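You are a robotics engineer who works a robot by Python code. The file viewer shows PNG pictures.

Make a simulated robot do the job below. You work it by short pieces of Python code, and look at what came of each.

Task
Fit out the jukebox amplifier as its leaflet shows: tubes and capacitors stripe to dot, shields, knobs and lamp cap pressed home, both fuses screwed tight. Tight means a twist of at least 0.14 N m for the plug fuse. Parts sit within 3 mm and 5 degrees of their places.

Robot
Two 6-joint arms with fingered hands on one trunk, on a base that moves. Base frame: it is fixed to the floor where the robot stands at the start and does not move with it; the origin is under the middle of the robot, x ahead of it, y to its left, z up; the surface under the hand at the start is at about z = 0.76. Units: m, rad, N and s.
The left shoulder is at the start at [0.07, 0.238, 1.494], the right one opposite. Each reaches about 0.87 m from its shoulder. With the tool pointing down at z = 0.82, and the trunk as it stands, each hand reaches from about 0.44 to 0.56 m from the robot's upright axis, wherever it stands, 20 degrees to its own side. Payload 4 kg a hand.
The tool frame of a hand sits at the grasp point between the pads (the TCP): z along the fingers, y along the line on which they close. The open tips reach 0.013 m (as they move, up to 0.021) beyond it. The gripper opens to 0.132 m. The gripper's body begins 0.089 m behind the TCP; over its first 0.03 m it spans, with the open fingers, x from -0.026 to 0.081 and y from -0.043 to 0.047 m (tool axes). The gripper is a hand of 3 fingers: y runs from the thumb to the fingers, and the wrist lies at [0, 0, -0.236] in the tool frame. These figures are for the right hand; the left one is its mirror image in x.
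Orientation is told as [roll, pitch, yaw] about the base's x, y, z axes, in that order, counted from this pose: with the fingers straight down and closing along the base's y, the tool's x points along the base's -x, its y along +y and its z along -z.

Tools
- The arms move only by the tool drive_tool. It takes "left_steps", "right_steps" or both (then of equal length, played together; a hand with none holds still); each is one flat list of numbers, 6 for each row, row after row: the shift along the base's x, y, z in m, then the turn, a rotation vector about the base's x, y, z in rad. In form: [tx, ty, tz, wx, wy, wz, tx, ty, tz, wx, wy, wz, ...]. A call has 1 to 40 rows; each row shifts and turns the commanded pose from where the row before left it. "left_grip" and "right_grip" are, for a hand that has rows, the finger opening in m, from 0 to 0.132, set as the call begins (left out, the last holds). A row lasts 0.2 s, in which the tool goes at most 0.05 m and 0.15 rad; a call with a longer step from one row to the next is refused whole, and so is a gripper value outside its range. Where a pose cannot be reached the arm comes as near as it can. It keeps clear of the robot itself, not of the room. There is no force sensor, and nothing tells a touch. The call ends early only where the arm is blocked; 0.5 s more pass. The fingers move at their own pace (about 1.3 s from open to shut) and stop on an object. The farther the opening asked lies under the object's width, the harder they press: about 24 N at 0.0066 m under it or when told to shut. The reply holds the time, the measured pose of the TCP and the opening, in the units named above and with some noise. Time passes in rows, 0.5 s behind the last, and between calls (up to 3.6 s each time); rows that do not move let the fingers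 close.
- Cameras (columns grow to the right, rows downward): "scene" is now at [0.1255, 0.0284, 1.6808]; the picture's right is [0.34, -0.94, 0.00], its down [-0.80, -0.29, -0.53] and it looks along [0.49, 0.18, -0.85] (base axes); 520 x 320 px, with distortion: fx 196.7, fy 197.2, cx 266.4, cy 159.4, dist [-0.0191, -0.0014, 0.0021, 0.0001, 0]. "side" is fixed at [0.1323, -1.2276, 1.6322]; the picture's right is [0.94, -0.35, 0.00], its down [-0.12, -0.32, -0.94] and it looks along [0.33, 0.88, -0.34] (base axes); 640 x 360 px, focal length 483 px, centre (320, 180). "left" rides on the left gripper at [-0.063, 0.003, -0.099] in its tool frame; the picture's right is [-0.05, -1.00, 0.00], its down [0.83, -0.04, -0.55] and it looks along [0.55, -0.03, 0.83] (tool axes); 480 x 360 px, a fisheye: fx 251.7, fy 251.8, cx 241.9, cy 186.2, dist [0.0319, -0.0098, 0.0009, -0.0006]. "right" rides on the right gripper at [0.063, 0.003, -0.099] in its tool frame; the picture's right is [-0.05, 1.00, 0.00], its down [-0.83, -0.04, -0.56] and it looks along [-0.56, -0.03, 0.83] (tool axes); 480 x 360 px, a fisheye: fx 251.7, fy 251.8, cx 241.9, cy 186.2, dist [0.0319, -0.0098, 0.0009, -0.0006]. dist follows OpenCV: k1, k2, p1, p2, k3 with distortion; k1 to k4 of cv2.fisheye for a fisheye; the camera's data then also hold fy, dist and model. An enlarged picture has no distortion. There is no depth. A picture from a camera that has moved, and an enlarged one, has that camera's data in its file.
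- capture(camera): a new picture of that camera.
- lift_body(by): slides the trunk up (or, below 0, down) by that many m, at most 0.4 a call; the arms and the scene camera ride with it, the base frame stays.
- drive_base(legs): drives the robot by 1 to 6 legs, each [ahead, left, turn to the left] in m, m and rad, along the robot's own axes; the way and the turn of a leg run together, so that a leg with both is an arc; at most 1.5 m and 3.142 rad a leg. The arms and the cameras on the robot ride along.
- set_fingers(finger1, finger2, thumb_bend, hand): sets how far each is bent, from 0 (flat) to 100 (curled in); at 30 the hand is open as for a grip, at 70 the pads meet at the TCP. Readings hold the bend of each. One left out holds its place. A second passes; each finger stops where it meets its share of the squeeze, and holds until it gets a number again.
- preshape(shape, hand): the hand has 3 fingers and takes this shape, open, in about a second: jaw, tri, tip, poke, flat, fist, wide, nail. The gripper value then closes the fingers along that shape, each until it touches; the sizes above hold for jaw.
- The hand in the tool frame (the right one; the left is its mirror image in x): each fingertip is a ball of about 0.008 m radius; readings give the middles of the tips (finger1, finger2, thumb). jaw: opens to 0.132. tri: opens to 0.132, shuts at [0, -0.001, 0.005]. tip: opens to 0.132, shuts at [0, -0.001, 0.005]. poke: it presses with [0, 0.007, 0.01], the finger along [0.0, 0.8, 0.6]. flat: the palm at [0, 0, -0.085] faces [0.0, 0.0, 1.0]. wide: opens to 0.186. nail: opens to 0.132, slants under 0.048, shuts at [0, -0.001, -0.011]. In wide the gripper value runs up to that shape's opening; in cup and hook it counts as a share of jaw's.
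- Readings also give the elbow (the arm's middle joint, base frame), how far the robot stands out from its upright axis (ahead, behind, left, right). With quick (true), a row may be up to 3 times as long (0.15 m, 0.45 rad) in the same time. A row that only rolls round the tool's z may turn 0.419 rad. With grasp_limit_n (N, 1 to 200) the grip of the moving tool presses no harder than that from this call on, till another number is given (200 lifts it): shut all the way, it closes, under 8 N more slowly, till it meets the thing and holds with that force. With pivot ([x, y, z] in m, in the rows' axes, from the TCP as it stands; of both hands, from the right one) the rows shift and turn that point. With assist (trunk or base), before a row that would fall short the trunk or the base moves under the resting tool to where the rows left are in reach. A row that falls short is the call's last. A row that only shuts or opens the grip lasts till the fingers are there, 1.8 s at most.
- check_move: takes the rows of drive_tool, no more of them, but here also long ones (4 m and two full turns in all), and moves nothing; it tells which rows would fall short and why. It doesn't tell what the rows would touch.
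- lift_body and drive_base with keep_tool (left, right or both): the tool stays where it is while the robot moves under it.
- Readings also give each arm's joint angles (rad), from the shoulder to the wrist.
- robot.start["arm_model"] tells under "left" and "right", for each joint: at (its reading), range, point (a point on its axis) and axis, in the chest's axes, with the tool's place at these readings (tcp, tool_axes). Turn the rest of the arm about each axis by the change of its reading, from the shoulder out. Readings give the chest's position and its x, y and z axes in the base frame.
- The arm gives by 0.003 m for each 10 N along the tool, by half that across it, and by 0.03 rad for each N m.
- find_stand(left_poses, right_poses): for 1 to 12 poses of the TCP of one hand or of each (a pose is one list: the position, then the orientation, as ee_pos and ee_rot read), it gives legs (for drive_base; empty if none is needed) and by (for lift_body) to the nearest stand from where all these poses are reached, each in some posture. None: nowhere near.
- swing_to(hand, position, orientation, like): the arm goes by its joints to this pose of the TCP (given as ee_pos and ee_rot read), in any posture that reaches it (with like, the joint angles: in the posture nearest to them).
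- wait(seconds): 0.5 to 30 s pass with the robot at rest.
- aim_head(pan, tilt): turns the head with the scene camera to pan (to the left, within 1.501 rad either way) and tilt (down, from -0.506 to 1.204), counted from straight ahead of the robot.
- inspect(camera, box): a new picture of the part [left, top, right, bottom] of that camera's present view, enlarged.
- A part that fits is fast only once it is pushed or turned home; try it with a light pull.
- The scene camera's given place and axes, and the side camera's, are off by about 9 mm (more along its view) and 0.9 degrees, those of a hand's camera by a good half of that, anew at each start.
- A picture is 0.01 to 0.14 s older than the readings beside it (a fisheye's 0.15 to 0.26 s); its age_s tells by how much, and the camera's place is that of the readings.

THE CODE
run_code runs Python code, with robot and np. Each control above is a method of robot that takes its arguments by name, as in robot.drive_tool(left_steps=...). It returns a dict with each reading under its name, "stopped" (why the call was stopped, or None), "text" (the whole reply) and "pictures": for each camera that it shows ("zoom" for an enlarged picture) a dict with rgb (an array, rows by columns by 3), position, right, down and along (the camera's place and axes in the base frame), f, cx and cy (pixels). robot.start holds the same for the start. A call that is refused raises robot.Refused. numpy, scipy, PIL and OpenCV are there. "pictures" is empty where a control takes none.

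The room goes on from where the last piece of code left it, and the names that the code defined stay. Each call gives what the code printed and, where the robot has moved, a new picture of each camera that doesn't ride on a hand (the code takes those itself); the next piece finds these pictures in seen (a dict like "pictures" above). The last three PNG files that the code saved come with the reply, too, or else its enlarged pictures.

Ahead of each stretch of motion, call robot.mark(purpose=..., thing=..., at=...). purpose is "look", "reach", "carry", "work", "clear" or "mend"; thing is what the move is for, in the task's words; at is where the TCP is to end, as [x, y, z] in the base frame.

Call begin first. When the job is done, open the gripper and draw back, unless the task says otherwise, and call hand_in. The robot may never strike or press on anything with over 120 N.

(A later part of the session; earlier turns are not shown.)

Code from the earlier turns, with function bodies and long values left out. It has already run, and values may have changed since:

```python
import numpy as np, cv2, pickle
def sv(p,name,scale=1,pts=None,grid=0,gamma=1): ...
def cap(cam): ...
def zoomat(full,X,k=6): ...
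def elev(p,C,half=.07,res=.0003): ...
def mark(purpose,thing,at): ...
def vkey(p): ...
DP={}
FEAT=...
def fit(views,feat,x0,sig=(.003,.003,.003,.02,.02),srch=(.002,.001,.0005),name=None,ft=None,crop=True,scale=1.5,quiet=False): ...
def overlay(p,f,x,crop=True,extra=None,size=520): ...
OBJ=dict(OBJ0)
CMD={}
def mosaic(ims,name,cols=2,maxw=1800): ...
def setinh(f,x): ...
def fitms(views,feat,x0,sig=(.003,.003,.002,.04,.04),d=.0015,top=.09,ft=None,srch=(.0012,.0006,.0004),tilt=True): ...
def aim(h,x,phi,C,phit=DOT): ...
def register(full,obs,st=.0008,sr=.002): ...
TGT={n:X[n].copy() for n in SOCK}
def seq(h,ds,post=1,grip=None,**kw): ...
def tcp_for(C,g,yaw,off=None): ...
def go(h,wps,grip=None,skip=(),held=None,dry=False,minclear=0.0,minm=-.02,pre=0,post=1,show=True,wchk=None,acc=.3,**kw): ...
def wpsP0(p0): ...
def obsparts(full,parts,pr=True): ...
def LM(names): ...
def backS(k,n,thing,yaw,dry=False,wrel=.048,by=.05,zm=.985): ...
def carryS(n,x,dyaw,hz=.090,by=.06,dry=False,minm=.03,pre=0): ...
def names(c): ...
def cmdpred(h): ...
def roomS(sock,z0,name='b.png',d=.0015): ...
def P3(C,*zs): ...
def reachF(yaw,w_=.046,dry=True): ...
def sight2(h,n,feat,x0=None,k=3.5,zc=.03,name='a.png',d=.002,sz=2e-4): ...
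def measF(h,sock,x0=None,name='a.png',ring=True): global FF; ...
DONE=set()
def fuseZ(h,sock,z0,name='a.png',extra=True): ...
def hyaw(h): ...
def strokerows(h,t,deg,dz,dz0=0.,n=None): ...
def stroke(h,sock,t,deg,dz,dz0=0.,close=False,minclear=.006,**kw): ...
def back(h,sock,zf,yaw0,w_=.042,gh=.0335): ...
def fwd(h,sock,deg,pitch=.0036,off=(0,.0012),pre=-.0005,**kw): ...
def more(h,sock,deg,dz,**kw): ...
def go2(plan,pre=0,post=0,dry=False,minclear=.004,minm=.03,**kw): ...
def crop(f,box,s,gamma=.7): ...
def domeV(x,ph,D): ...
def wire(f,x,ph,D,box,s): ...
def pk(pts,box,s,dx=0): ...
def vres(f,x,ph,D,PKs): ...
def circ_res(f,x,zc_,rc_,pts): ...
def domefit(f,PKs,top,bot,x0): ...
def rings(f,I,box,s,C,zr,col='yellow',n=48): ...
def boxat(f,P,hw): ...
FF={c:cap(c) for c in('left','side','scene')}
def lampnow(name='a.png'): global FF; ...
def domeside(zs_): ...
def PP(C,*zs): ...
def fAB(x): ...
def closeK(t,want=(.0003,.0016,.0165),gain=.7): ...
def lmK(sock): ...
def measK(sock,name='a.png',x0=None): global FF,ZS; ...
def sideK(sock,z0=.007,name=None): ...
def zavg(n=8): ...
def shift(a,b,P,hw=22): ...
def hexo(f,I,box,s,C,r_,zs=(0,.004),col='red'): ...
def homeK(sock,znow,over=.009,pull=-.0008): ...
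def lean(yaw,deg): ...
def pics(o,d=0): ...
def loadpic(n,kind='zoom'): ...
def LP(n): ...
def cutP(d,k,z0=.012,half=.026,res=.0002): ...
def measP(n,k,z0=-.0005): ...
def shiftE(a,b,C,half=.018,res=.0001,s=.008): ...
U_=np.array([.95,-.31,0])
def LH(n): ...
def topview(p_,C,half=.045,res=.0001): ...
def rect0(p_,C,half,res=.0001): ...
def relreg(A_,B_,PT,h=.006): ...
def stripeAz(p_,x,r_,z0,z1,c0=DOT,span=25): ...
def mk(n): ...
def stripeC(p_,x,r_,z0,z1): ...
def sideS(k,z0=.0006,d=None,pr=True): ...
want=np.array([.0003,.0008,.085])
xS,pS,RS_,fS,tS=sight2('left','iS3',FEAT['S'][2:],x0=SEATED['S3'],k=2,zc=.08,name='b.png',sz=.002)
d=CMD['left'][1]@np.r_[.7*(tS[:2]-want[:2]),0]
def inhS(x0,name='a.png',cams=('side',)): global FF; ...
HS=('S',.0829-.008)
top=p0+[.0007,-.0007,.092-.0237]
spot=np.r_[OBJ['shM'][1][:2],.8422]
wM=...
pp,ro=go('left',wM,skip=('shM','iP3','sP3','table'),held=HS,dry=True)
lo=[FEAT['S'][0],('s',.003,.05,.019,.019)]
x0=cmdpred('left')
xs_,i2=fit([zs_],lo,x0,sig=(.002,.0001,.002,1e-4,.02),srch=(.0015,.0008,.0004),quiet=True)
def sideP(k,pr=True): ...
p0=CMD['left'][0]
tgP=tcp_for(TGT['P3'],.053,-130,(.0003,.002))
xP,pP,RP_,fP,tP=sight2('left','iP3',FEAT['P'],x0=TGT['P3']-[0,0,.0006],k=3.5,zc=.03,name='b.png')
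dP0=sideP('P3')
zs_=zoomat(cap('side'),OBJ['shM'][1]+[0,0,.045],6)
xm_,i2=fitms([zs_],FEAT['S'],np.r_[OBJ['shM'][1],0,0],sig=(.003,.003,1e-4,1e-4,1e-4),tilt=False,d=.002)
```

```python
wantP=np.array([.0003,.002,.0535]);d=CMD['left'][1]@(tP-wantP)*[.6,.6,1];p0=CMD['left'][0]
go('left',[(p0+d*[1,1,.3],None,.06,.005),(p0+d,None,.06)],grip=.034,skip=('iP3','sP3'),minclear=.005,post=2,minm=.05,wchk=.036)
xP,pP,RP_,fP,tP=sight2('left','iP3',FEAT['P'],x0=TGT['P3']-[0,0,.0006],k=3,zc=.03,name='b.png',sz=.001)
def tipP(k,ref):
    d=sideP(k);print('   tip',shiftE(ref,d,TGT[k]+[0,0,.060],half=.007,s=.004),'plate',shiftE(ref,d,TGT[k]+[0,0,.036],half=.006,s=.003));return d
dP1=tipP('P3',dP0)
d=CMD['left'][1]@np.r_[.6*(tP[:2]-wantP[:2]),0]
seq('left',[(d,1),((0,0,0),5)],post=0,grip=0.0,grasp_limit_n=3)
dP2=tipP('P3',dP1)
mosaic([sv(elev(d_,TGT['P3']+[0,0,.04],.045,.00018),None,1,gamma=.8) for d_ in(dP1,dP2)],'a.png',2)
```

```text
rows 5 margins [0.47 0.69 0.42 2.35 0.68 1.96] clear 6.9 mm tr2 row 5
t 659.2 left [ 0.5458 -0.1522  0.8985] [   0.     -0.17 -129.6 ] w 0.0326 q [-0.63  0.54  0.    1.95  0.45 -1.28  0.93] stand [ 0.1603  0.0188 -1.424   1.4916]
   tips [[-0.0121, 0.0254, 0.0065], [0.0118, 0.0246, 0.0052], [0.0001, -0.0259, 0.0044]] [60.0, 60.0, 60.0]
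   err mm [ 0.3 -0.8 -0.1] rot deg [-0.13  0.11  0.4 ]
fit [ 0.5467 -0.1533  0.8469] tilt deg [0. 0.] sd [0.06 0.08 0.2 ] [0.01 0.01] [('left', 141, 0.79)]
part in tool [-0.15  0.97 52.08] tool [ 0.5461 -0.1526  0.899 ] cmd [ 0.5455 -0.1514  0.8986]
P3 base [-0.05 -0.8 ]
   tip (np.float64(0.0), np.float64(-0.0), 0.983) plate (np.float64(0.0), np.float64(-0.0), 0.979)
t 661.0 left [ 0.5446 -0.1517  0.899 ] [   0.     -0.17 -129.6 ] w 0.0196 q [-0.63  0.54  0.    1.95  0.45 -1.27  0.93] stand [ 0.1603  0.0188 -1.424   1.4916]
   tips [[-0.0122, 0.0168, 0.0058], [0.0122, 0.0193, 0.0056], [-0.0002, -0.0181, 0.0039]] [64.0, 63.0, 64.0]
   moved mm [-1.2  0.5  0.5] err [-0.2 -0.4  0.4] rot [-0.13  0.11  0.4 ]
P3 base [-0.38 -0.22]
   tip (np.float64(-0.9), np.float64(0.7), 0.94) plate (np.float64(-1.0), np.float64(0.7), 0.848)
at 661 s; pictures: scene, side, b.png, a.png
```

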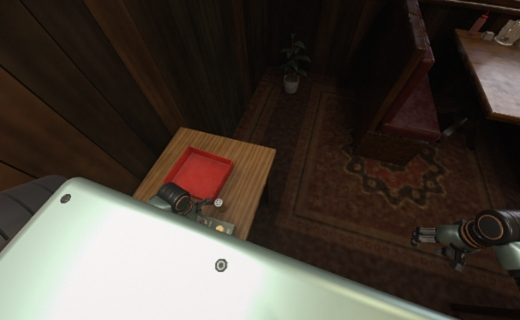

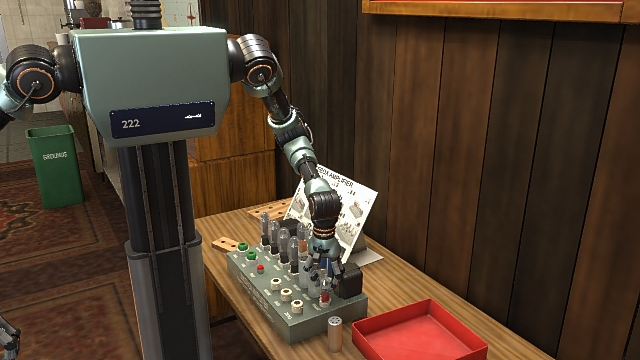

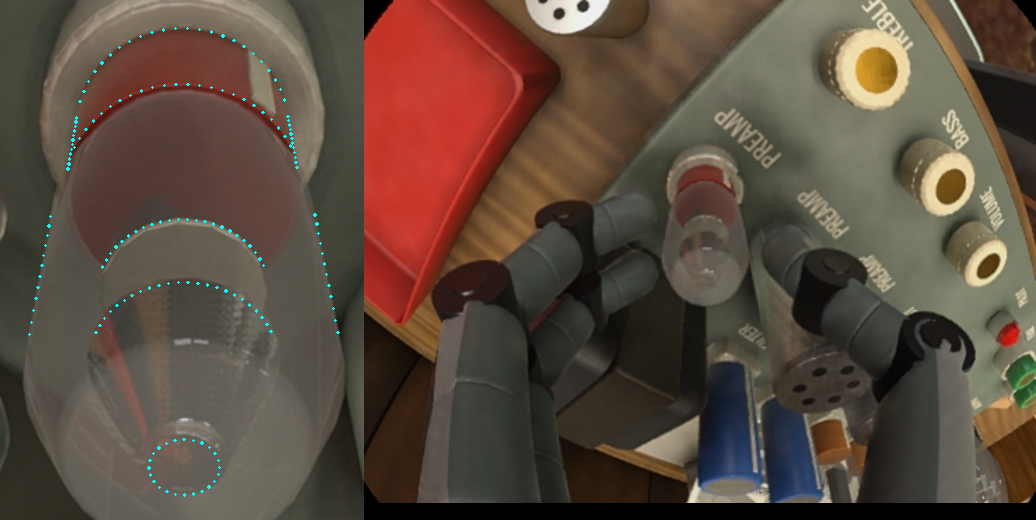

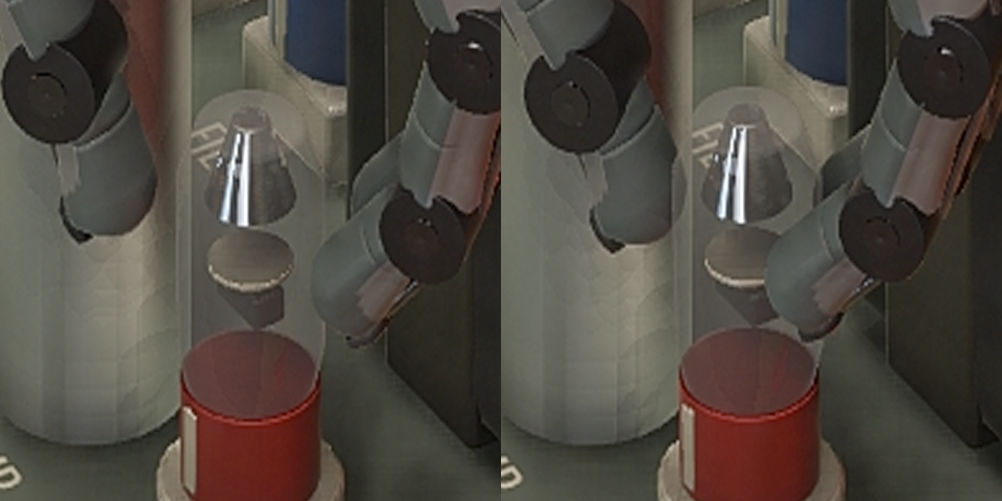

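```python
mark('mend','preamp tube',CMD['left'][0]-[0,0,.002])
z0P=CMD['left'][0][2]
seq('left',[((.0004,-.0002,0),1),((0,0,0),1),((0,0,-.0105),4),((0,0,0),2)],post=0,grip=0.0,grasp_limit_n=200)
dP3=tipP('P3',dP1)
seq('left',[((0,0,.008),3)],post=1)
dP4=tipP('P3',dP1);print('knuckles: pressed->eased',shiftE(dP3,dP4,TGT['P3']+U_*.038+[0,0,.085],half=.012))
f=cap('left');z=zoomat(f,TGT['P3']+[0,0,.03],3);x,ims=fitms([z],FEAT['P'],np.r_[TGT['P3']-[0,0,.0006],0,0],sig=(.002,.002,.001,.03,.03),d=.0008,srch=(.0008,.0005,.0003));setinh(f,x)
mosaic([sv(elev(d_,TGT['P3']+[0,0,.04],.045,.00018),None,1,gamma=.8) for d_ in(dP3,dP4)],'a.png',2)
```

```text
t 662.7 left [ 0.5452 -0.1527  0.895 ] [   0.29    0.06 -129.66] w 0.0201 q [-0.62  0.52  0.    1.93  0.44 -1.27  0.92] stand [ 0.1603  0.0189 -1.424   1.4929]
   tips [[-0.0125, 0.0148, 0.0039], [0.0119, 0.0188, 0.0049], [0.0, -0.017, 0.0032]] [66.0, 65.0, 64.0]
   moved mm [ 0.6 -1.  -4. ] err [-0.  -1.2  6.9] rot [-0.14 -0.26  0.34]
P3 base [-0.14 -0.74]
   tip (np.float64(0.0), np.float64(0.1), 0.977) plate (np.float64(-0.2), np.float64(0.1), 0.723)
t 663.6 left [ 0.5449 -0.1517  0.8961] [   0.06   -0.17 -129.6 ] w 0.0196 q [-0.63  0.53  0.    1.94  0.45 -1.27  0.93] stand [ 0.1602  0.0188 -1.426   1.4914]
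   tips [[-0.0118, 0.015, 0.0051], [0.0123, 0.0173, 0.0052], [0.0, -0.017, 0.0032]] [66.0, 65.0, 64.0]
   moved mm [-0.3  1.   1.1] err [-0.3 -0.2  0. ] rot [-0.17  0.07  0.4 ]
P3 base [-0.01 -0.71]
   tip (np.float64(0.0), np.float64(0.1), 0.957) plate (np.float64(-0.2), np.float64(0.2), 0.771)
knuckles: pressed->eased (np.float64(0.6), np.float64(1.2), 0.982)
fit [ 0.5474 -0.1516  0.8458] tilt deg [0.31 0.6 ] sd [0.07 0.12 0.36] [0.15 0.14] [('left', 122, 0.83)]
in hand [ 1.34  1.25 51.05] [0.02 0.61]
at 664 s; pictures: scene, side, a.png
```

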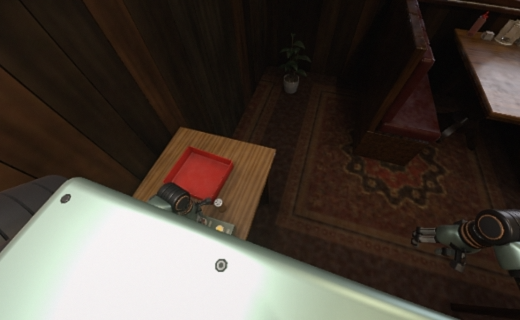

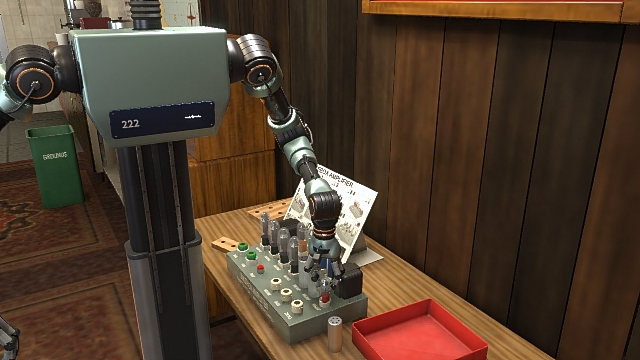

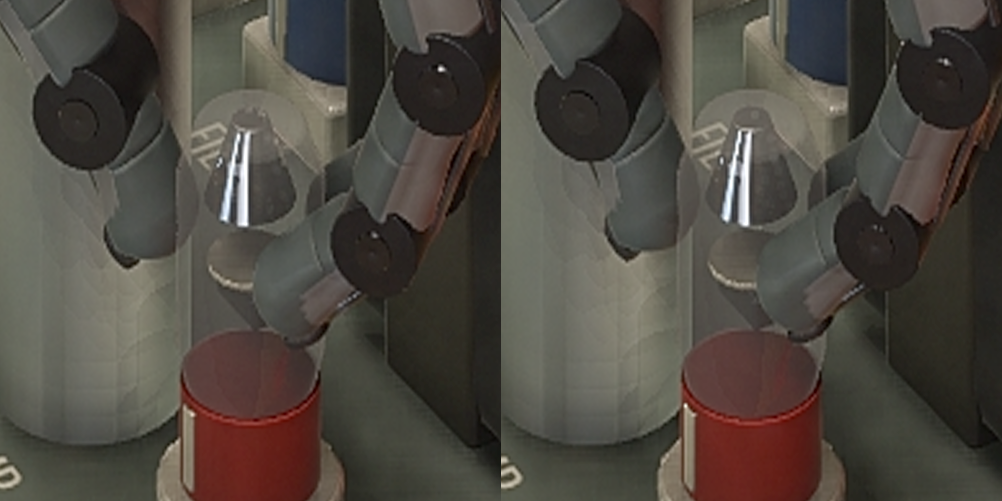

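```python
seq('left',[((.0015,-.0005,0),1)],post=1)
dP5=tipP('P3',dP4);print('knuckles',shiftE(dP4,dP5,TGT['P3']+U_*.038+[0,0,.085],half=.012))
dq=zoomat(cap('side'),TGT['P3']+[0,0,.03],6)
mosaic([sv(elev(d_,TGT['P3']+[0,0,.04],.045,.00018),None,1,gamma=.8) for d_ in(dP4,dP5)],'a.png',2)
```

```text
t 664.1 left [ 0.5451 -0.1518  0.8961] [  -0.06   -0.29 -129.49] w 0.0195 q [-0.62  0.54  0.    1.94  0.45 -1.27  0.93] stand [ 0.1602  0.0188 -1.426   1.4916]
   tips [[-0.0118, 0.015, 0.0051], [0.0123, 0.0173, 0.0052], [0.0, -0.017, 0.0032]] [66.0, 65.0, 64.0]
   moved mm [ 0.2 -0.1  0. ] err [-1.6  0.2  0. ] rot [-0.18  0.23  0.51]
P3 base [-0.03 -0.75]
   tip (np.float64(0.0), np.float64(-0.0), 0.997) plate (np.float64(0.0), np.float64(-0.0), 0.984)
knuckles (np.float64(0.2), np.float64(-0.0), 0.986)
at 664 s; pictures: scene, side, a.png
```

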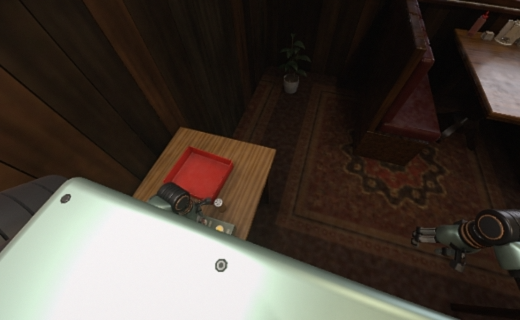

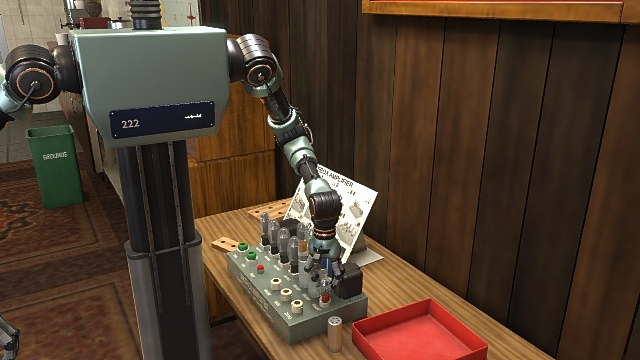

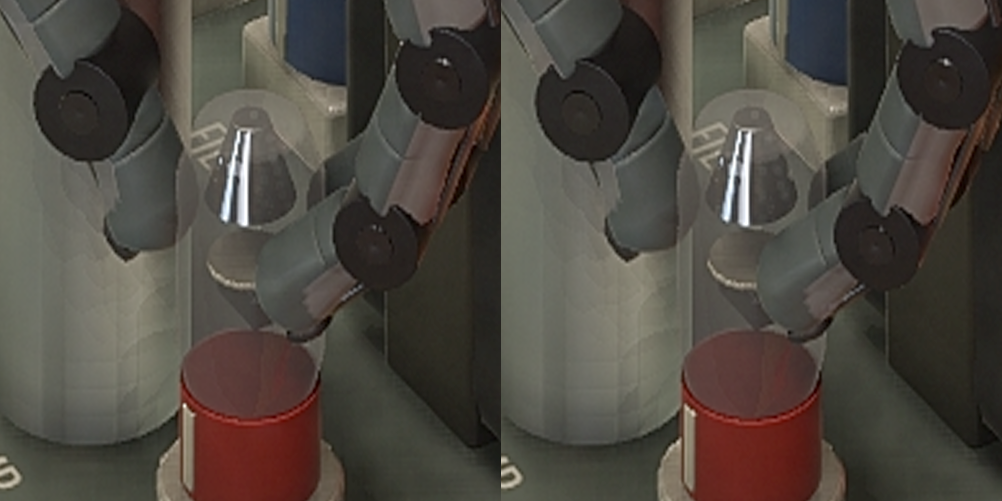

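```python
OBJ['shM']=('S',xm_[:3].copy())
za=zoomat(cap('side'),TGT['P3']+[0,0,.12],6)
p0=CMD['left'][0];mark('clear','preamp tube',p0+[0,0,.045])
seq('left',[((0,0,0),2)],post=0,grip=.035)
zb_=zoomat(cap('side'),TGT['P3']+[0,0,.12],6);print('palm on release',shift(za,zb_,TGT['P3']+[0,0,.155]));dP6=tipP('P3',dP4)
tg=tcp_for((OBJ['shM'][1]+[.5355,-.2545,.7595])/2,.085,-130,(.0003,.001))
mark('mend','shield',tg)
go('left',[(p0+[0,0,.032],None,.12)],skip=('iP3','sP3'),minclear=.005,post=0,show=False)
go('left',[(p0+[-.002,-.012,.046],None,.12,.008),(np.r_[tg[:2]+[0,.012],.935],None,.18,.025),(tg+[0,0,.03],None,.12)],grip=.05,skip=('iP3','sP3'),minclear=.005,post=2)
xS,pS,RS_,fS,tS=sight2('left','shM',FEAT['S'][2:],k=2.5,zc=.08,name='b.png')
want=np.array([.0003,.0008,.085]);d=CMD['left'][1]@(tS-want)*[.7,.7,1];print(d)
assert np.linalg.norm(d[:2])<.003
go('left',[(CMD['left'][0]+d,None,.06)],skip=('shM',),minclear=.005,post=2,minm=.05)
xS,pS,RS_,fS,tS=sight2('left','shM',FEAT['S'][2:],x0=xS,k=2,zc=.08,name='b.png',sz=.002)
```

```text
t 665.5 left [ 0.5475 -0.1507  0.8964] [   0.06   -0.11 -129.6 ] w 0.0361 q [-0.62  0.54  0.    1.94  0.45 -1.27  0.93] stand [ 0.1603  0.0189 -1.424   1.4916]
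   tips [[-0.0121, 0.025, 0.0044], [0.0119, 0.0248, 0.005], [-0.0012, -0.0271, 0.0033]] [60.0, 60.0, 59.0]
   moved mm [2.4 1.1 0.3] err [0.8 1.3 0.3] rot [-0.12  0.03  0.4 ]
palm on release (np.float64(2.25), np.float64(0.7), 0.988)
P3 base [-0.04 -0.76]
   tip (np.float64(-0.1), np.float64(-0.0), 0.972) plate (np.float64(-0.1), np.float64(-0.0), 0.787)
rows 4 margins [0.49 0.69 0.46 2.37 0.68 2.  ] clear 4.8 mm tr2 row 0
Traceback (most recent call last):
  File "code323", line 8, in <module>
    go('left',[(p0+[0,0,.032],None,.12)],skip=('iP3','sP3'),minclear=.005,post=0,show=False)
    ~~^^^^^^^^^^^^^^^^^^^^^^^^^^^^^^^^^^^^^^^^^^^^^^^^^^^^^^^^^^^^^^^^^^^^^^^^^^^^^^^^^^^^^^
  File "code94", line 18, in go
    assert c>=minclear and m>=minm and ok,'vet failed'
           ^^^^^^^^^^^^^^^^^^^^^^^^^^^^^^
AssertionError: vet failed
at 666 s; pictures: scene, side, 2794_zoom.png, 2797_zoom.png, 2799_zoom.png
```

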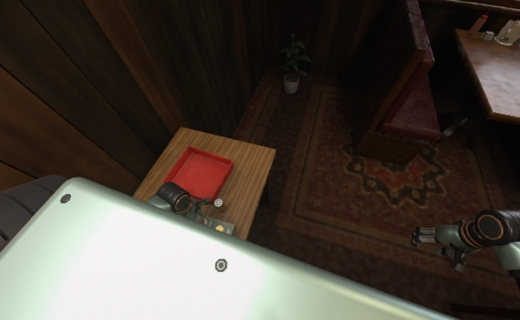

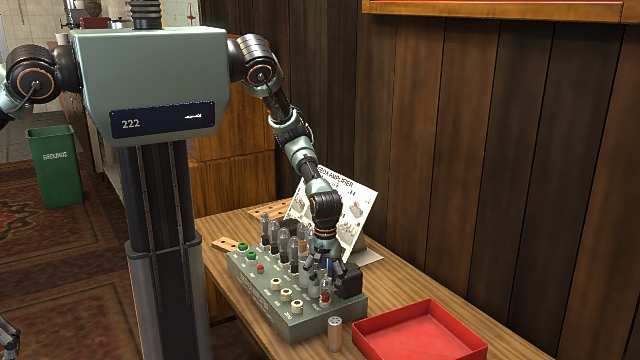

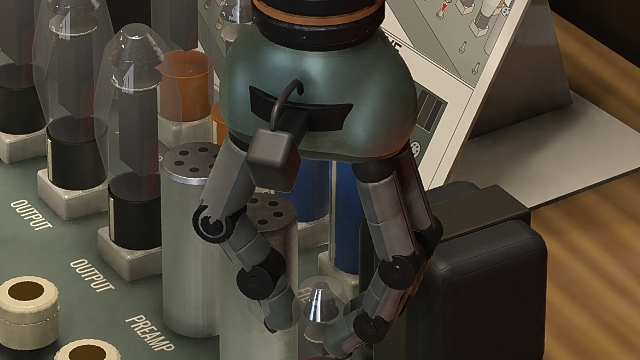

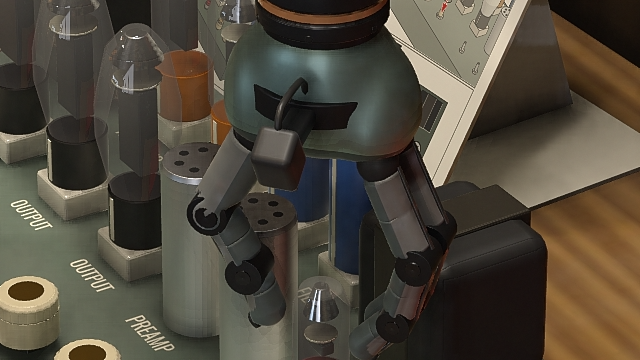

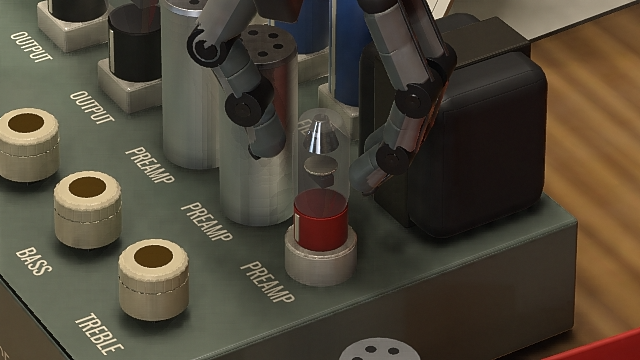

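```python
import inspect as _i
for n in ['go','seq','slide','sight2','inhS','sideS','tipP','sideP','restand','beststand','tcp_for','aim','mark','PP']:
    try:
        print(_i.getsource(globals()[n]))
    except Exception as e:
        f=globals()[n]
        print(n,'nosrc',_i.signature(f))
print(CMD['left'], tg, OBJ['shM'])
```

```text
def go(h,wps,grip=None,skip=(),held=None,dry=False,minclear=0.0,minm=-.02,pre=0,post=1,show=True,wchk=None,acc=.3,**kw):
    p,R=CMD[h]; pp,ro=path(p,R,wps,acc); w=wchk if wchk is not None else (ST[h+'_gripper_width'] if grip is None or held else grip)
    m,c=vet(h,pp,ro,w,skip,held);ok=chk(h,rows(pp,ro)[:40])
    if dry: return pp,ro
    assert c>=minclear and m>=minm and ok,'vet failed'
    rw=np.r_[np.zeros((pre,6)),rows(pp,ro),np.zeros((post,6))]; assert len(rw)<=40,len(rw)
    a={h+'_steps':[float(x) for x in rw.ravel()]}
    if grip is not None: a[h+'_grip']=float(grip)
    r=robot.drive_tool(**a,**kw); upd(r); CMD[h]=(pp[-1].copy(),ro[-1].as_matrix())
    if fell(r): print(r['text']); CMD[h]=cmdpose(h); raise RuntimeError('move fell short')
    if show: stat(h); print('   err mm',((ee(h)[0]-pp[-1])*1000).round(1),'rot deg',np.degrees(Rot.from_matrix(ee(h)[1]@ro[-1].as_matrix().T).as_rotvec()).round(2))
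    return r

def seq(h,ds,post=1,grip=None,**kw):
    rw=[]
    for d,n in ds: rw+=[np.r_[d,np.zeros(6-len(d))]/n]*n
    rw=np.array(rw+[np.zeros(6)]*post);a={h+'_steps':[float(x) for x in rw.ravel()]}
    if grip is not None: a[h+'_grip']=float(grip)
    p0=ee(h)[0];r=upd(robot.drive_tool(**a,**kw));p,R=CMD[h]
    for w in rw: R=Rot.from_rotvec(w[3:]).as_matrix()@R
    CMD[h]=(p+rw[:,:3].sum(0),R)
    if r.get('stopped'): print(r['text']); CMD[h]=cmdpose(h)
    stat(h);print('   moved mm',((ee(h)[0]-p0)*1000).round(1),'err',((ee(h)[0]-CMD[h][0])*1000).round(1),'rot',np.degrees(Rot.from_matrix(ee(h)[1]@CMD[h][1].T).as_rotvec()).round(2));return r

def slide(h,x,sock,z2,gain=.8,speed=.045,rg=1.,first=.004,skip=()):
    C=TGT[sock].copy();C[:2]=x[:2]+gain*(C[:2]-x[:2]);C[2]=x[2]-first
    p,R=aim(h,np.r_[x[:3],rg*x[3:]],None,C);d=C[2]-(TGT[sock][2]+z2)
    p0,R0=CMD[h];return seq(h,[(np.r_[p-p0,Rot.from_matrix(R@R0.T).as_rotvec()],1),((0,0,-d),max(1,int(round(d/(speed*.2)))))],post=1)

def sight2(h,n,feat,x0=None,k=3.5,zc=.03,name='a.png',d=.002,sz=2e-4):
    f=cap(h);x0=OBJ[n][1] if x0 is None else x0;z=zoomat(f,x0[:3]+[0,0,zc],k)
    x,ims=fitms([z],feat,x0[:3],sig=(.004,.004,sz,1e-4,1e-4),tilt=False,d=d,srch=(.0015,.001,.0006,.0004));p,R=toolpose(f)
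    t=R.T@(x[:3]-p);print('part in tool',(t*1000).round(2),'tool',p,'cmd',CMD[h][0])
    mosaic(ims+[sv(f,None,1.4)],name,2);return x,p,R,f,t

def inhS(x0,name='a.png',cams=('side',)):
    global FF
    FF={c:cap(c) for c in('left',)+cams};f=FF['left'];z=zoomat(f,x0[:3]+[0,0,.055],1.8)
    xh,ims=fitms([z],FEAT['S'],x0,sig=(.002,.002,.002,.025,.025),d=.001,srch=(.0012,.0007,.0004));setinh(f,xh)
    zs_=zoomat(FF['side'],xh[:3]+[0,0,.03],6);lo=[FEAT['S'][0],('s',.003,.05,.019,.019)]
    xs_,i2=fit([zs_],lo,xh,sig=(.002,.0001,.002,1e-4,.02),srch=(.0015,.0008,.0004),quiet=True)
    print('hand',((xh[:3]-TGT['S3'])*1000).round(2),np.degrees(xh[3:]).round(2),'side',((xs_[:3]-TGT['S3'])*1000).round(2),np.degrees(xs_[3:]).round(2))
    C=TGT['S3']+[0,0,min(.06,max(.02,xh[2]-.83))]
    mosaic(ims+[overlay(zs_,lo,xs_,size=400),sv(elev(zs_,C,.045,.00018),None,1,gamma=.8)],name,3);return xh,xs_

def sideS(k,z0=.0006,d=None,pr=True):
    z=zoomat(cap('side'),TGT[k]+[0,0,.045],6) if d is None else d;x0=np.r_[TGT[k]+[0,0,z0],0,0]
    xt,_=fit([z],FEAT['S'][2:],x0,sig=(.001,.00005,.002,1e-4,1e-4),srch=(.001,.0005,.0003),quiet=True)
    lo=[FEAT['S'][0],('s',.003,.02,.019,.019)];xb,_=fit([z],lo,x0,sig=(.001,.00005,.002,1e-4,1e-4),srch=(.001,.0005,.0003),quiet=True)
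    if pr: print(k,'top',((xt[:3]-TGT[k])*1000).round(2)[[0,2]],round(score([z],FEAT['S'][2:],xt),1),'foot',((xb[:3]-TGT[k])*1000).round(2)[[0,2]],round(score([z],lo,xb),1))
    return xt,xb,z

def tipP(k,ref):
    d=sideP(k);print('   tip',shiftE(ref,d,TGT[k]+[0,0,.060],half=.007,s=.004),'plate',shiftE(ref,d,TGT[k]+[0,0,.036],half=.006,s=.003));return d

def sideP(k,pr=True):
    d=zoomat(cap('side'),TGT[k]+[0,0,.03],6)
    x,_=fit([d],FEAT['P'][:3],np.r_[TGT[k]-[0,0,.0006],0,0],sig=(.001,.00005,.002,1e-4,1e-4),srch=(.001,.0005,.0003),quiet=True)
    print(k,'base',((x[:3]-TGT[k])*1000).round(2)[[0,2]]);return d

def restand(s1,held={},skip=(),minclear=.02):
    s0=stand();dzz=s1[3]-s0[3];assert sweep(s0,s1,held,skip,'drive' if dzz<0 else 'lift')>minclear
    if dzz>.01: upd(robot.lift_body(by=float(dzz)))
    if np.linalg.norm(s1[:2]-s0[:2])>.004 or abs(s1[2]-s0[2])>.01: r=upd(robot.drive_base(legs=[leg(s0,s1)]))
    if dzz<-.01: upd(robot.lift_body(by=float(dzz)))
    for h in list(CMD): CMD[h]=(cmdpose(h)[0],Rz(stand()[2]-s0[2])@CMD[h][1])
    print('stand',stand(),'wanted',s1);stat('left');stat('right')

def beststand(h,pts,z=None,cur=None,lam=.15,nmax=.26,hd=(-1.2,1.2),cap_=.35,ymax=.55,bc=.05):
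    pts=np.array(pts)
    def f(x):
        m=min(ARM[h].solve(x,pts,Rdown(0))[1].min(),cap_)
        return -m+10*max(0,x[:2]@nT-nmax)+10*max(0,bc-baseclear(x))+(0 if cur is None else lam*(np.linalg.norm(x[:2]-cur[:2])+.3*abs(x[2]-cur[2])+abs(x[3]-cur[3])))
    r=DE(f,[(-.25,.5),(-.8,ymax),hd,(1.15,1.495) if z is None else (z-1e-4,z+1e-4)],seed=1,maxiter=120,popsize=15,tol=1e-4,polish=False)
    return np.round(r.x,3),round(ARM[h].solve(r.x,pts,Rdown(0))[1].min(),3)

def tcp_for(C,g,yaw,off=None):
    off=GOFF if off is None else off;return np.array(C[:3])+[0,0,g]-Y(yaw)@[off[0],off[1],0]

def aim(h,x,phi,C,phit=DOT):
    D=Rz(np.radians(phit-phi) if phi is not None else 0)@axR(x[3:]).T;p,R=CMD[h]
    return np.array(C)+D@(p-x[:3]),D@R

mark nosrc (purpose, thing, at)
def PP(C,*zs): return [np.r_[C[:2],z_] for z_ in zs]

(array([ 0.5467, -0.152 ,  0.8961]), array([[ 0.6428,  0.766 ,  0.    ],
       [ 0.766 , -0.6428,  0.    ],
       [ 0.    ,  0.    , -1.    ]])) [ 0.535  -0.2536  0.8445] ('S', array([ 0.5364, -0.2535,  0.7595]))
at 666 s; pictures: none, as the robot has not moved
```

```python
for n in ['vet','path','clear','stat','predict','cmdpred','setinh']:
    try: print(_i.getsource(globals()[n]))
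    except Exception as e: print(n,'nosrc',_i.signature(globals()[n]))
print(list(OBJ.keys()))
p,R=CMD['left']
go('left',[(p+[-.001,0,.034],R),(np.r_[p[:2]+[-.004,-.03],.94],R),(np.r_[tg[:2]+[0,.02],.935],R),(tg+[0,0,.03],R)],grip=.05,dry=True,skip=('iP3','P3','shM'));
```

```text
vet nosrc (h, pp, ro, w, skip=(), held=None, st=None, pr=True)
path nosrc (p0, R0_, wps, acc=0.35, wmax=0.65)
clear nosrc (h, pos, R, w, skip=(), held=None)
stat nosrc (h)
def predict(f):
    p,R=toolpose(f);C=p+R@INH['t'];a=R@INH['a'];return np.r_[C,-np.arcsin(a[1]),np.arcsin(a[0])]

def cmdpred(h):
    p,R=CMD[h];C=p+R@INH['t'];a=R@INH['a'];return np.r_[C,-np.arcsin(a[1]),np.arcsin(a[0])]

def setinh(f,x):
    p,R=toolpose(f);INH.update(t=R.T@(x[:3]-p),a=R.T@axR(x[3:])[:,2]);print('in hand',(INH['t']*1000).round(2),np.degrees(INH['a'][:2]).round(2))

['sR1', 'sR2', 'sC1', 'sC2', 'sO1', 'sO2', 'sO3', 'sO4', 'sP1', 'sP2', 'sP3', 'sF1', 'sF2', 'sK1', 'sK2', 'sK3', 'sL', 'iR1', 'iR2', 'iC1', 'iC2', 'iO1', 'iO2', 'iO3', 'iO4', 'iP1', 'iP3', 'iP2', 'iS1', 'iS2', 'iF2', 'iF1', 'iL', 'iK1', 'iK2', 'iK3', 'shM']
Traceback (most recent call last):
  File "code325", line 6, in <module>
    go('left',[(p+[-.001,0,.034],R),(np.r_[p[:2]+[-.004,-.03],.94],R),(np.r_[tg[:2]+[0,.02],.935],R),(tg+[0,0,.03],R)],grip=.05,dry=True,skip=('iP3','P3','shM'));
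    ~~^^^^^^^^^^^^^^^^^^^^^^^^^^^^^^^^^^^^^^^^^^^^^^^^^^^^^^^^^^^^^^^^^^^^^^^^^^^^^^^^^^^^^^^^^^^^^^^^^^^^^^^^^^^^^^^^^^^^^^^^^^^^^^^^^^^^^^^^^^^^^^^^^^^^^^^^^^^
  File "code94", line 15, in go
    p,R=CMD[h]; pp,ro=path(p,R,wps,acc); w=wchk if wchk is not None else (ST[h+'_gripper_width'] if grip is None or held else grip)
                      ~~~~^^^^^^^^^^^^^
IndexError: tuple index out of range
at 666 s; pictures: none, as the robot has not moved
```

```python
import linecache
p0=CMD['left'][0].copy()
mark('mend','shield',tg)
go('left',[(p0+[-.001,0,.032],None,.12)],skip=('iP3','sP3'),minclear=.004,post=0,show=False)
go('left',[(p0+[-.003,-.012,.046],None,.12,.008),(np.r_[tg[:2]+[0,.012],.935],None,.18,.025),(tg+[0,0,.03],None,.12)],grip=.05,skip=('iP3','sP3'),minclear=.004,post=2)
xS,pS,RS_,fS,tS=sight2('left','shM',FEAT['S'][2:],k=2.5,zc=.08,name='b.png')
want=np.array([.0003,.0008,.085]);d=CMD['left'][1]@(tS-want)*[.7,.7,1];print(d)
```

```text
rows 4 margins [0.49 0.69 0.46 2.37 0.68 2.  ] clear 4.8 mm tr2 row 0
rows 8 margins [0.49 0.46 0.44 2.37 0.48 1.99] clear 11.3 mm iS2 row 0
t 668.9 left [ 0.5364 -0.2551  0.8743] [  -0.06   -0.17 -129.6 ] w 0.0501 q [-0.27  0.3   0.    1.69  0.3  -1.41  0.77] stand [ 0.1603  0.0188 -1.424   1.4916]
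   tips [[-0.0117, 0.0338, 0.0051], [0.0116, 0.0331, 0.0043], [0.0005, -0.0342, 0.0039]] [55.0, 55.0, 55.0]
   err mm [ 1.4 -1.5 -0.2] rot deg [-0.1   0.15  0.4 ]
fit [ 0.5357 -0.2531  0.7594] tilt deg [-0.  0.] sd [0.1  0.12 0.19] [0.01 0.01] [('left', 23, 0.74)]
part in tool [  2.19  -0.56 116.23] tool [ 0.5351 -0.2551  0.8756] cmd [ 0.535  -0.2536  0.8745]
[ 0.0001  0.0016 -0.0312]
at 669 s; pictures: scene, side, b.png
```

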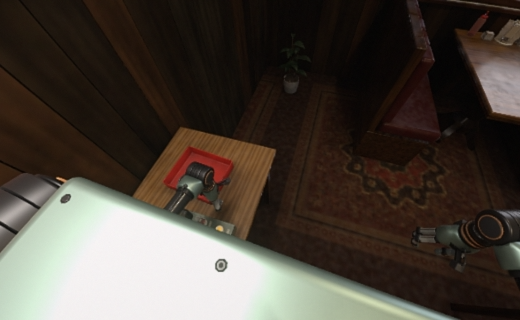

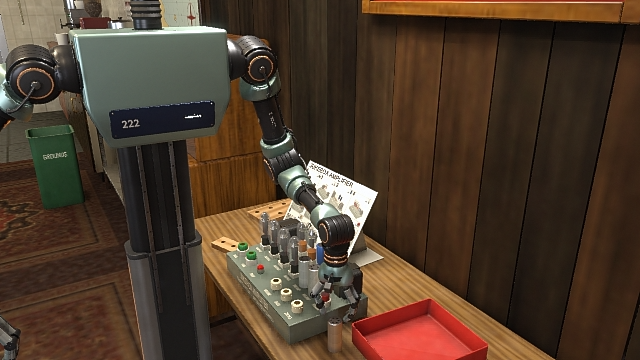

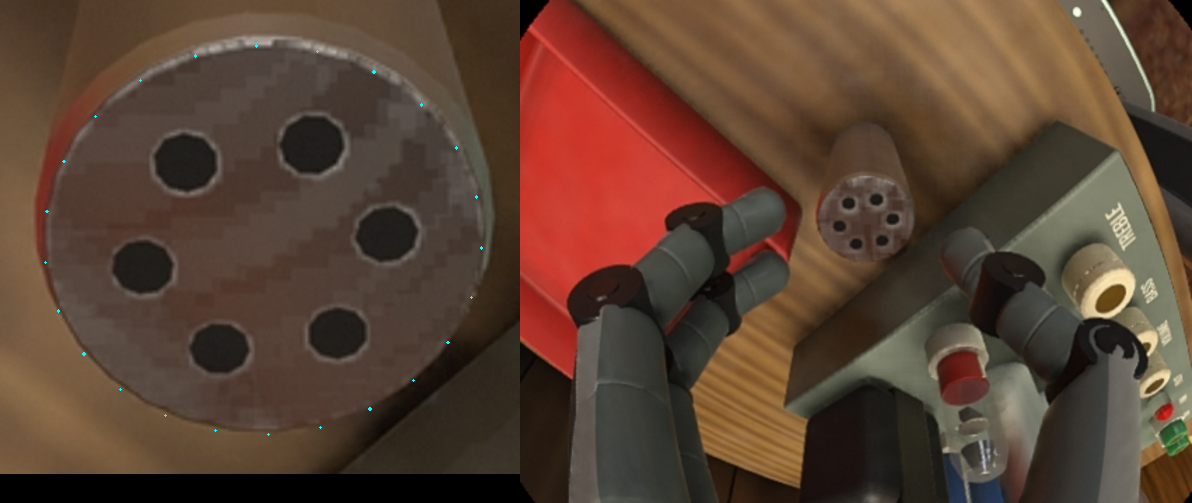

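```python
go('left',[(CMD['left'][0]+d*[1,.8,1],None,.06)],skip=('shM',),minclear=.005,post=2,minm=.05)
xS,pS,RS_,fS,tS=sight2('left','shM',FEAT['S'][2:],x0=xS,k=2,zc=.08,name='b.png',sz=.002)
```

```text
rows 4 margins [0.88 0.43 0.83 2.58 0.59 2.24] clear 20.3 mm tray row 4
t 670.1 left [ 0.5351 -0.2517  0.8425] [  -0.06   -0.17 -129.6 ] w 0.0501 q [-0.25  0.27  0.    1.57  0.27 -1.32  0.73] stand [ 0.1603  0.0188 -1.424   1.4916]
   tips [[-0.0117, 0.0338, 0.0051], [0.0116, 0.0331, 0.0043], [0.0005, -0.0342, 0.0039]] [55.0, 55.0, 55.0]
   err mm [ 0.   0.6 -0.8] rot deg [-0.1   0.15  0.4 ]
fit [ 0.5351 -0.2532  0.7586] tilt deg [-0.  0.] sd [0.17 0.2  0.34] [0.01 0.01] [('left', 22, 0.77)]
part in tool [ 0.01  1.32 85.21] tool [ 0.5343 -0.2525  0.8439] cmd [ 0.5351 -0.2523  0.8433]
at 670 s; pictures: scene, side, b.png
```

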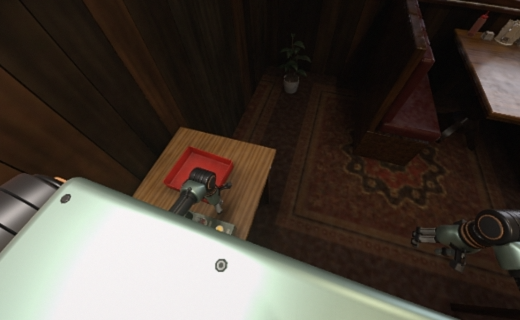

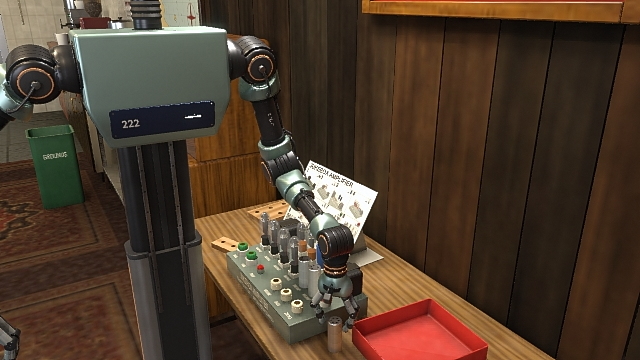

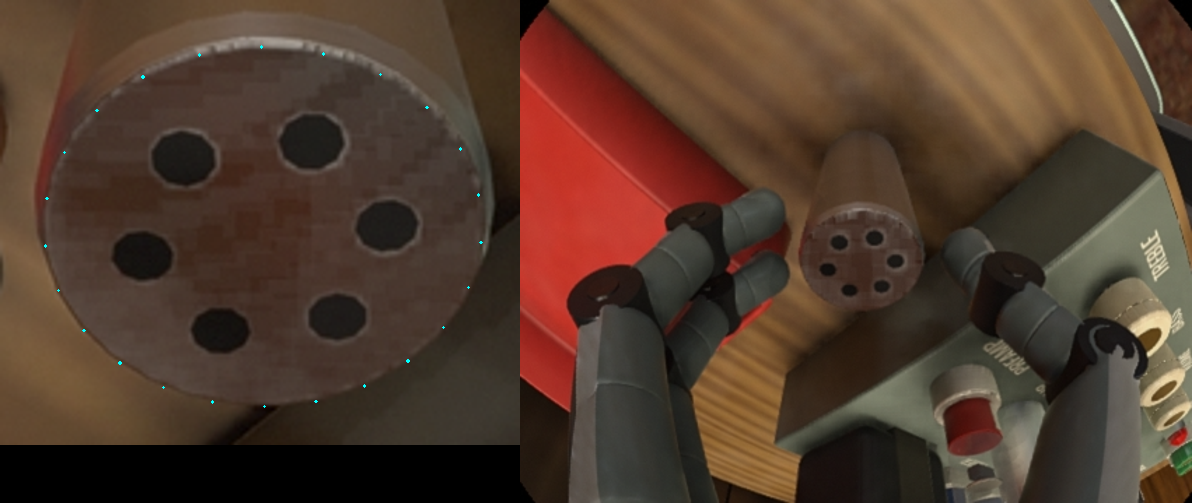

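```python
ks=[k for k in linecache.cache if k.startswith('code')]
seq('left',[((0,0,0),5)],post=0,grip=0.0)
xh,xs_=inhS(np.r_[xS[:3]+[0,0,.0015],0,0])
```

```text
t 671.9 left [ 0.5352 -0.2517  0.8424] [  -0.06   -0.11 -129.6 ] w 0.0334 q [-0.25  0.27  0.    1.57  0.27 -1.32  0.73] stand [ 0.1603  0.0188 -1.424   1.4916]
   tips [[-0.0118, 0.0218, 0.0053], [0.0116, 0.0229, 0.0049], [0.0008, -0.0238, 0.0024]] [61.0, 61.0, 60.0]
   moved mm [ 0.1  0.  -0.1] err [ 0.1  0.6 -0.9] rot [-0.05  0.12  0.4 ]
fit [ 0.5342 -0.2531  0.7617] tilt deg [ 0.24 -0.16] sd [0.11 0.13 0.25] [0.12 0.09] [('left', 71, 0.83)]
in hand [-0.55  0.49 82.04] [-0.34 -0.11]
hand [ -13.57 -101.05  -68.27] [ 0.24 -0.16] side [ -12.05 -101.05  -68.48] [ 0.24 -0.13]
at 672 s; pictures: scene, side, a.png
```

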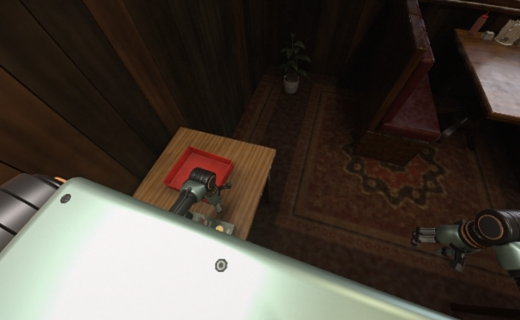

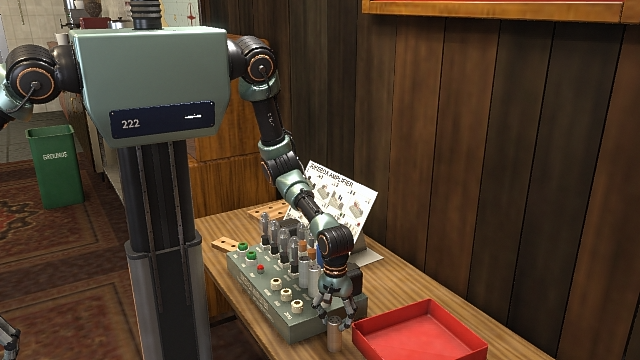

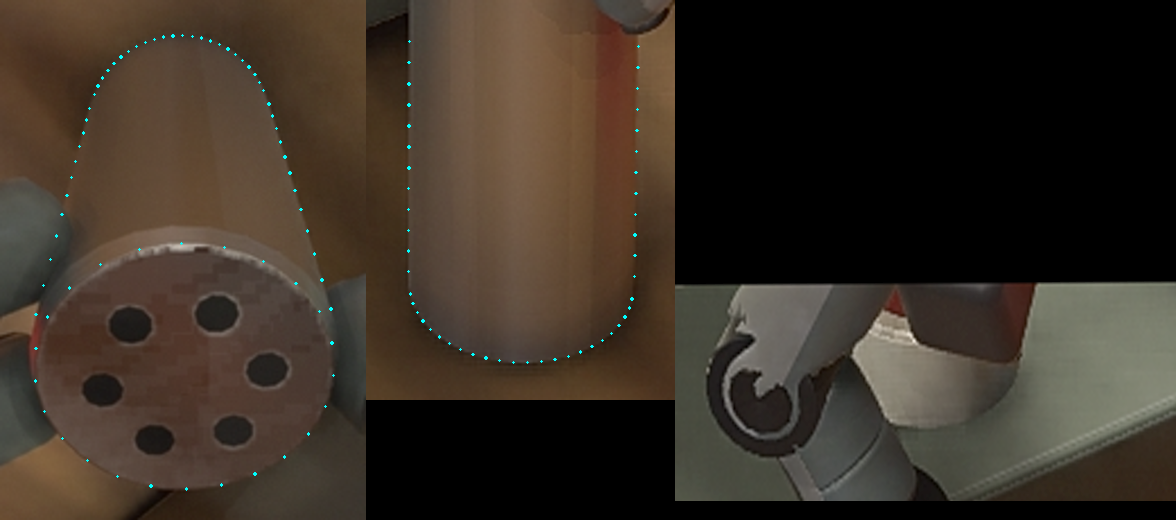

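```python
HS=('S',.0820-.008)
p0,R0_=CMD['left'];xv=cmdpred('left');print(xv)
ph,Rh=aim('left',np.r_[xv[:3],0,0],None,TGT['S3']+[0,0,.092]);print(ph)
wM=[(p0+[0,0,.02],None,.06,.005),(np.r_[p0[:2]+[0,.004],ph[2]+.004],None,.18,.03),(ph+[0,-.012,.004],None,.15,.008),(ph,None,.06)]
pp,ro=go('left',wM,skip=('shM','iP3','sP3','table'),held=HS,dry=True)
print([(round(np.linalg.norm(q_[:2]-ph[:2])*1000,1),round((q_[2]-ph[2]+.092)*1000)) for q_ in pp[-9:]])
mark('mend','shield',ph-[0,0,.092])
go('left',wM,skip=('shM','iP3','sP3','table'),held=HS,minclear=.008,minm=.05,post=2)
xh,xs_=inhS(cmdpred('left'))
```

```text
[ 0.5351 -0.253   0.7612  0.0033 -0.0054]
[ 0.5477 -0.1514  1.004 ]
rows 12 margins [0.36 0.31 0.23 2.16 0.31 1.64] clear 21.0 mm iS2 row 12
[(np.float64(100.7), -13), (np.float64(99.8), 21), (np.float64(98.9), 55), (np.float64(92.2), 87), (np.float64(66.3), 96), (np.float64(37.9), 96), (np.float64(17.1), 96), (np.float64(5.2), 94), (np.float64(0.0), 92)]
rows 12 margins [0.36 0.31 0.23 2.16 0.31 1.64] clear 21.0 mm iS2 row 12
t 674.8 left [ 0.5474 -0.1508  1.005 ] [   0.06   -0.17 -129.6 ] w 0.0334 q [-0.82  1.11  0.    2.29  0.71 -1.22  1.41] stand [ 0.1602  0.0188 -1.426   1.492 ]
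   tips [[-0.0118, 0.0218, 0.0053], [0.0123, 0.0225, 0.0047], [0.0008, -0.0238, 0.0024]] [62.0, 61.0, 60.0]
   err mm [-0.3  0.6  1. ] rot deg [-0.17  0.07  0.4 ]
fit [ 0.5466 -0.1521  0.9231] tilt deg [-0.2   0.04] sd [0.11 0.11 0.26] [0.11 0.11] [('left', 69, 0.84)]
in hand [-0.8   0.63 82.29] [ 0.1  -0.14]
hand [-1.12  0.04 93.07] [-0.2   0.04] side [ 0.54  0.04 93.7 ] [-0.2  -0.34]
at 675 s; pictures: scene, side, a.png
```

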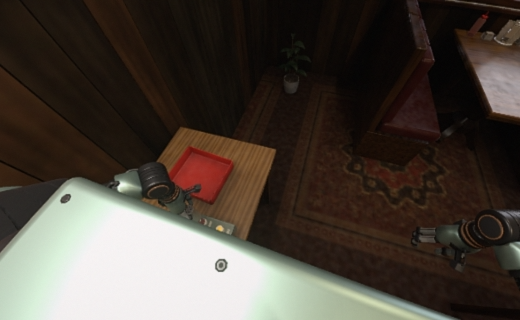

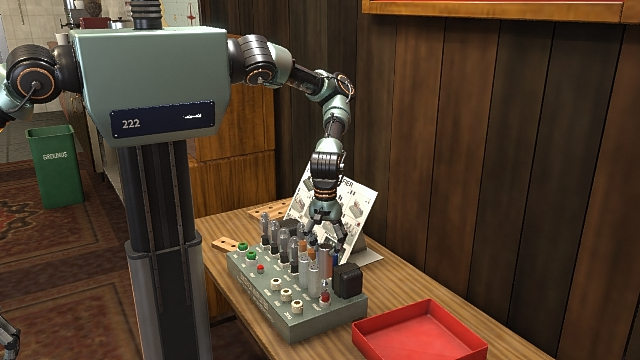

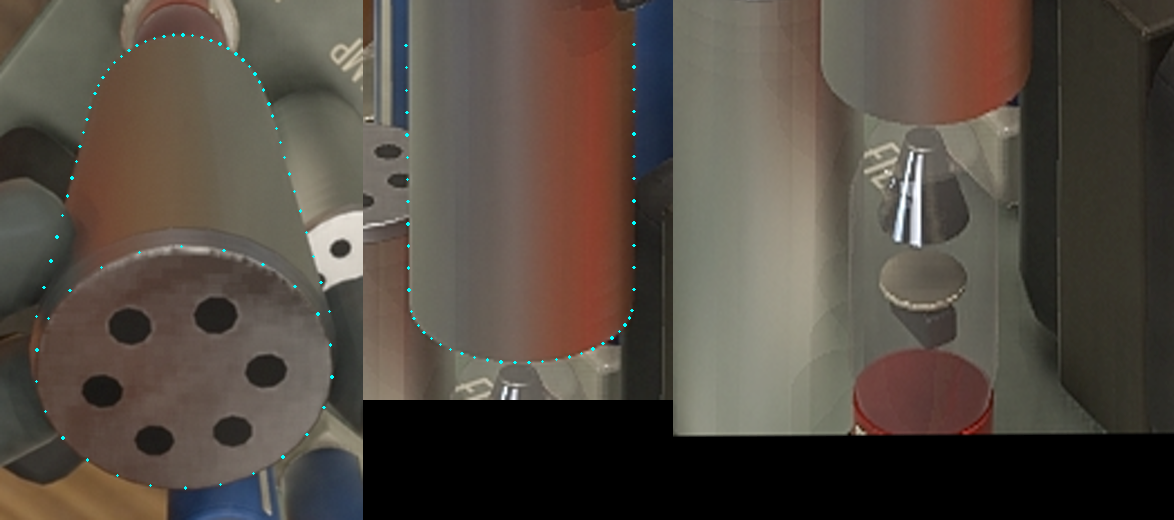

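```python
def measL(sock,x0,lms,name='a.png',h='left'):
    global FF
    FF={c:cap(c) for c in(h,'side')};fr=FF[h];DP[vkey(fr)]=np.zeros(6)
    parts=LM(lms)
    for it in range(2):
        obs,im0=obsparts(fr,parts,pr=it);register(fr,obs,.0015,.003)
    x0=np.r_[x0,np.zeros(5-len(x0))]
    V_=[zoomat(FF[c],x0[:3]+[0,0,.05 if c==h else .04],1.8 if c==h else 6) for c in FF];fe=FEAT['S'];low=[fe[0],('s',.004,.05,.019,.019)]
    x1,_=fitms(V_[:1],fe,x0,sig=(.002,.002,.002,.02,.02),d=.001)
    x,ims=fitms(V_,fe,x0,sig=(.002,.002,.002,.02,.02),d=.001,ft=[fe,low])
    print('hand only',((x1[:3]-TGT[sock])*1000).round(2),'BOTH',((x[:3]-TGT[sock])*1000).round(2),'tilt',np.degrees(x[3:]).round(2))
    C=TGT[sock]+[0,0,min(.06,max(.02,x[2]-.83))];mosaic(ims+im0+[sv(elev(zoomat(FF['side'],C),C,.0325,.000125),None,1,gamma=.8)],name,5);return x
x=measL('S3',xh,['S2','S1','C1','C2','F2','L','K3','K2'])
```

```text
reg left 3 [ 0.9  -0.14  0.17  0.57 -3.42  0.82] rms 0.46
left S2(-0.1,0.0|0.41) S1(0.3,0.4|0.04) C1(-0.6,-0.4|0.87) C2(-0.0,-0.2|0.89) F2(-0.6,-0.3|0.50) L(-0.3,1.0|0.25) K3(0.0,0.0|0.00) K2(1.2,-0.5|0.14)
 reg left 4 [ 0.59 -0.14  0.21  0.94 -4.44 -0.95] rms 0.61
fit [ 0.548  -0.1521  0.9235] tilt deg [-0.18 -0.18] sd [0.11 0.11 0.27] [0.11 0.12] [('left', 67, 0.84)]
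fit [ 0.5482 -0.1522  0.9238] tilt deg [-0.12 -0.35] sd [0.09 0.11 0.14] [0.1 0.1] [('left', 66, 0.86), ('side', 48, 0.85)]
hand only [ 0.27 -0.01 93.47] BOTH [ 0.44 -0.07 93.76] tilt [-0.12 -0.35]
at 675 s; pictures: a.png
```

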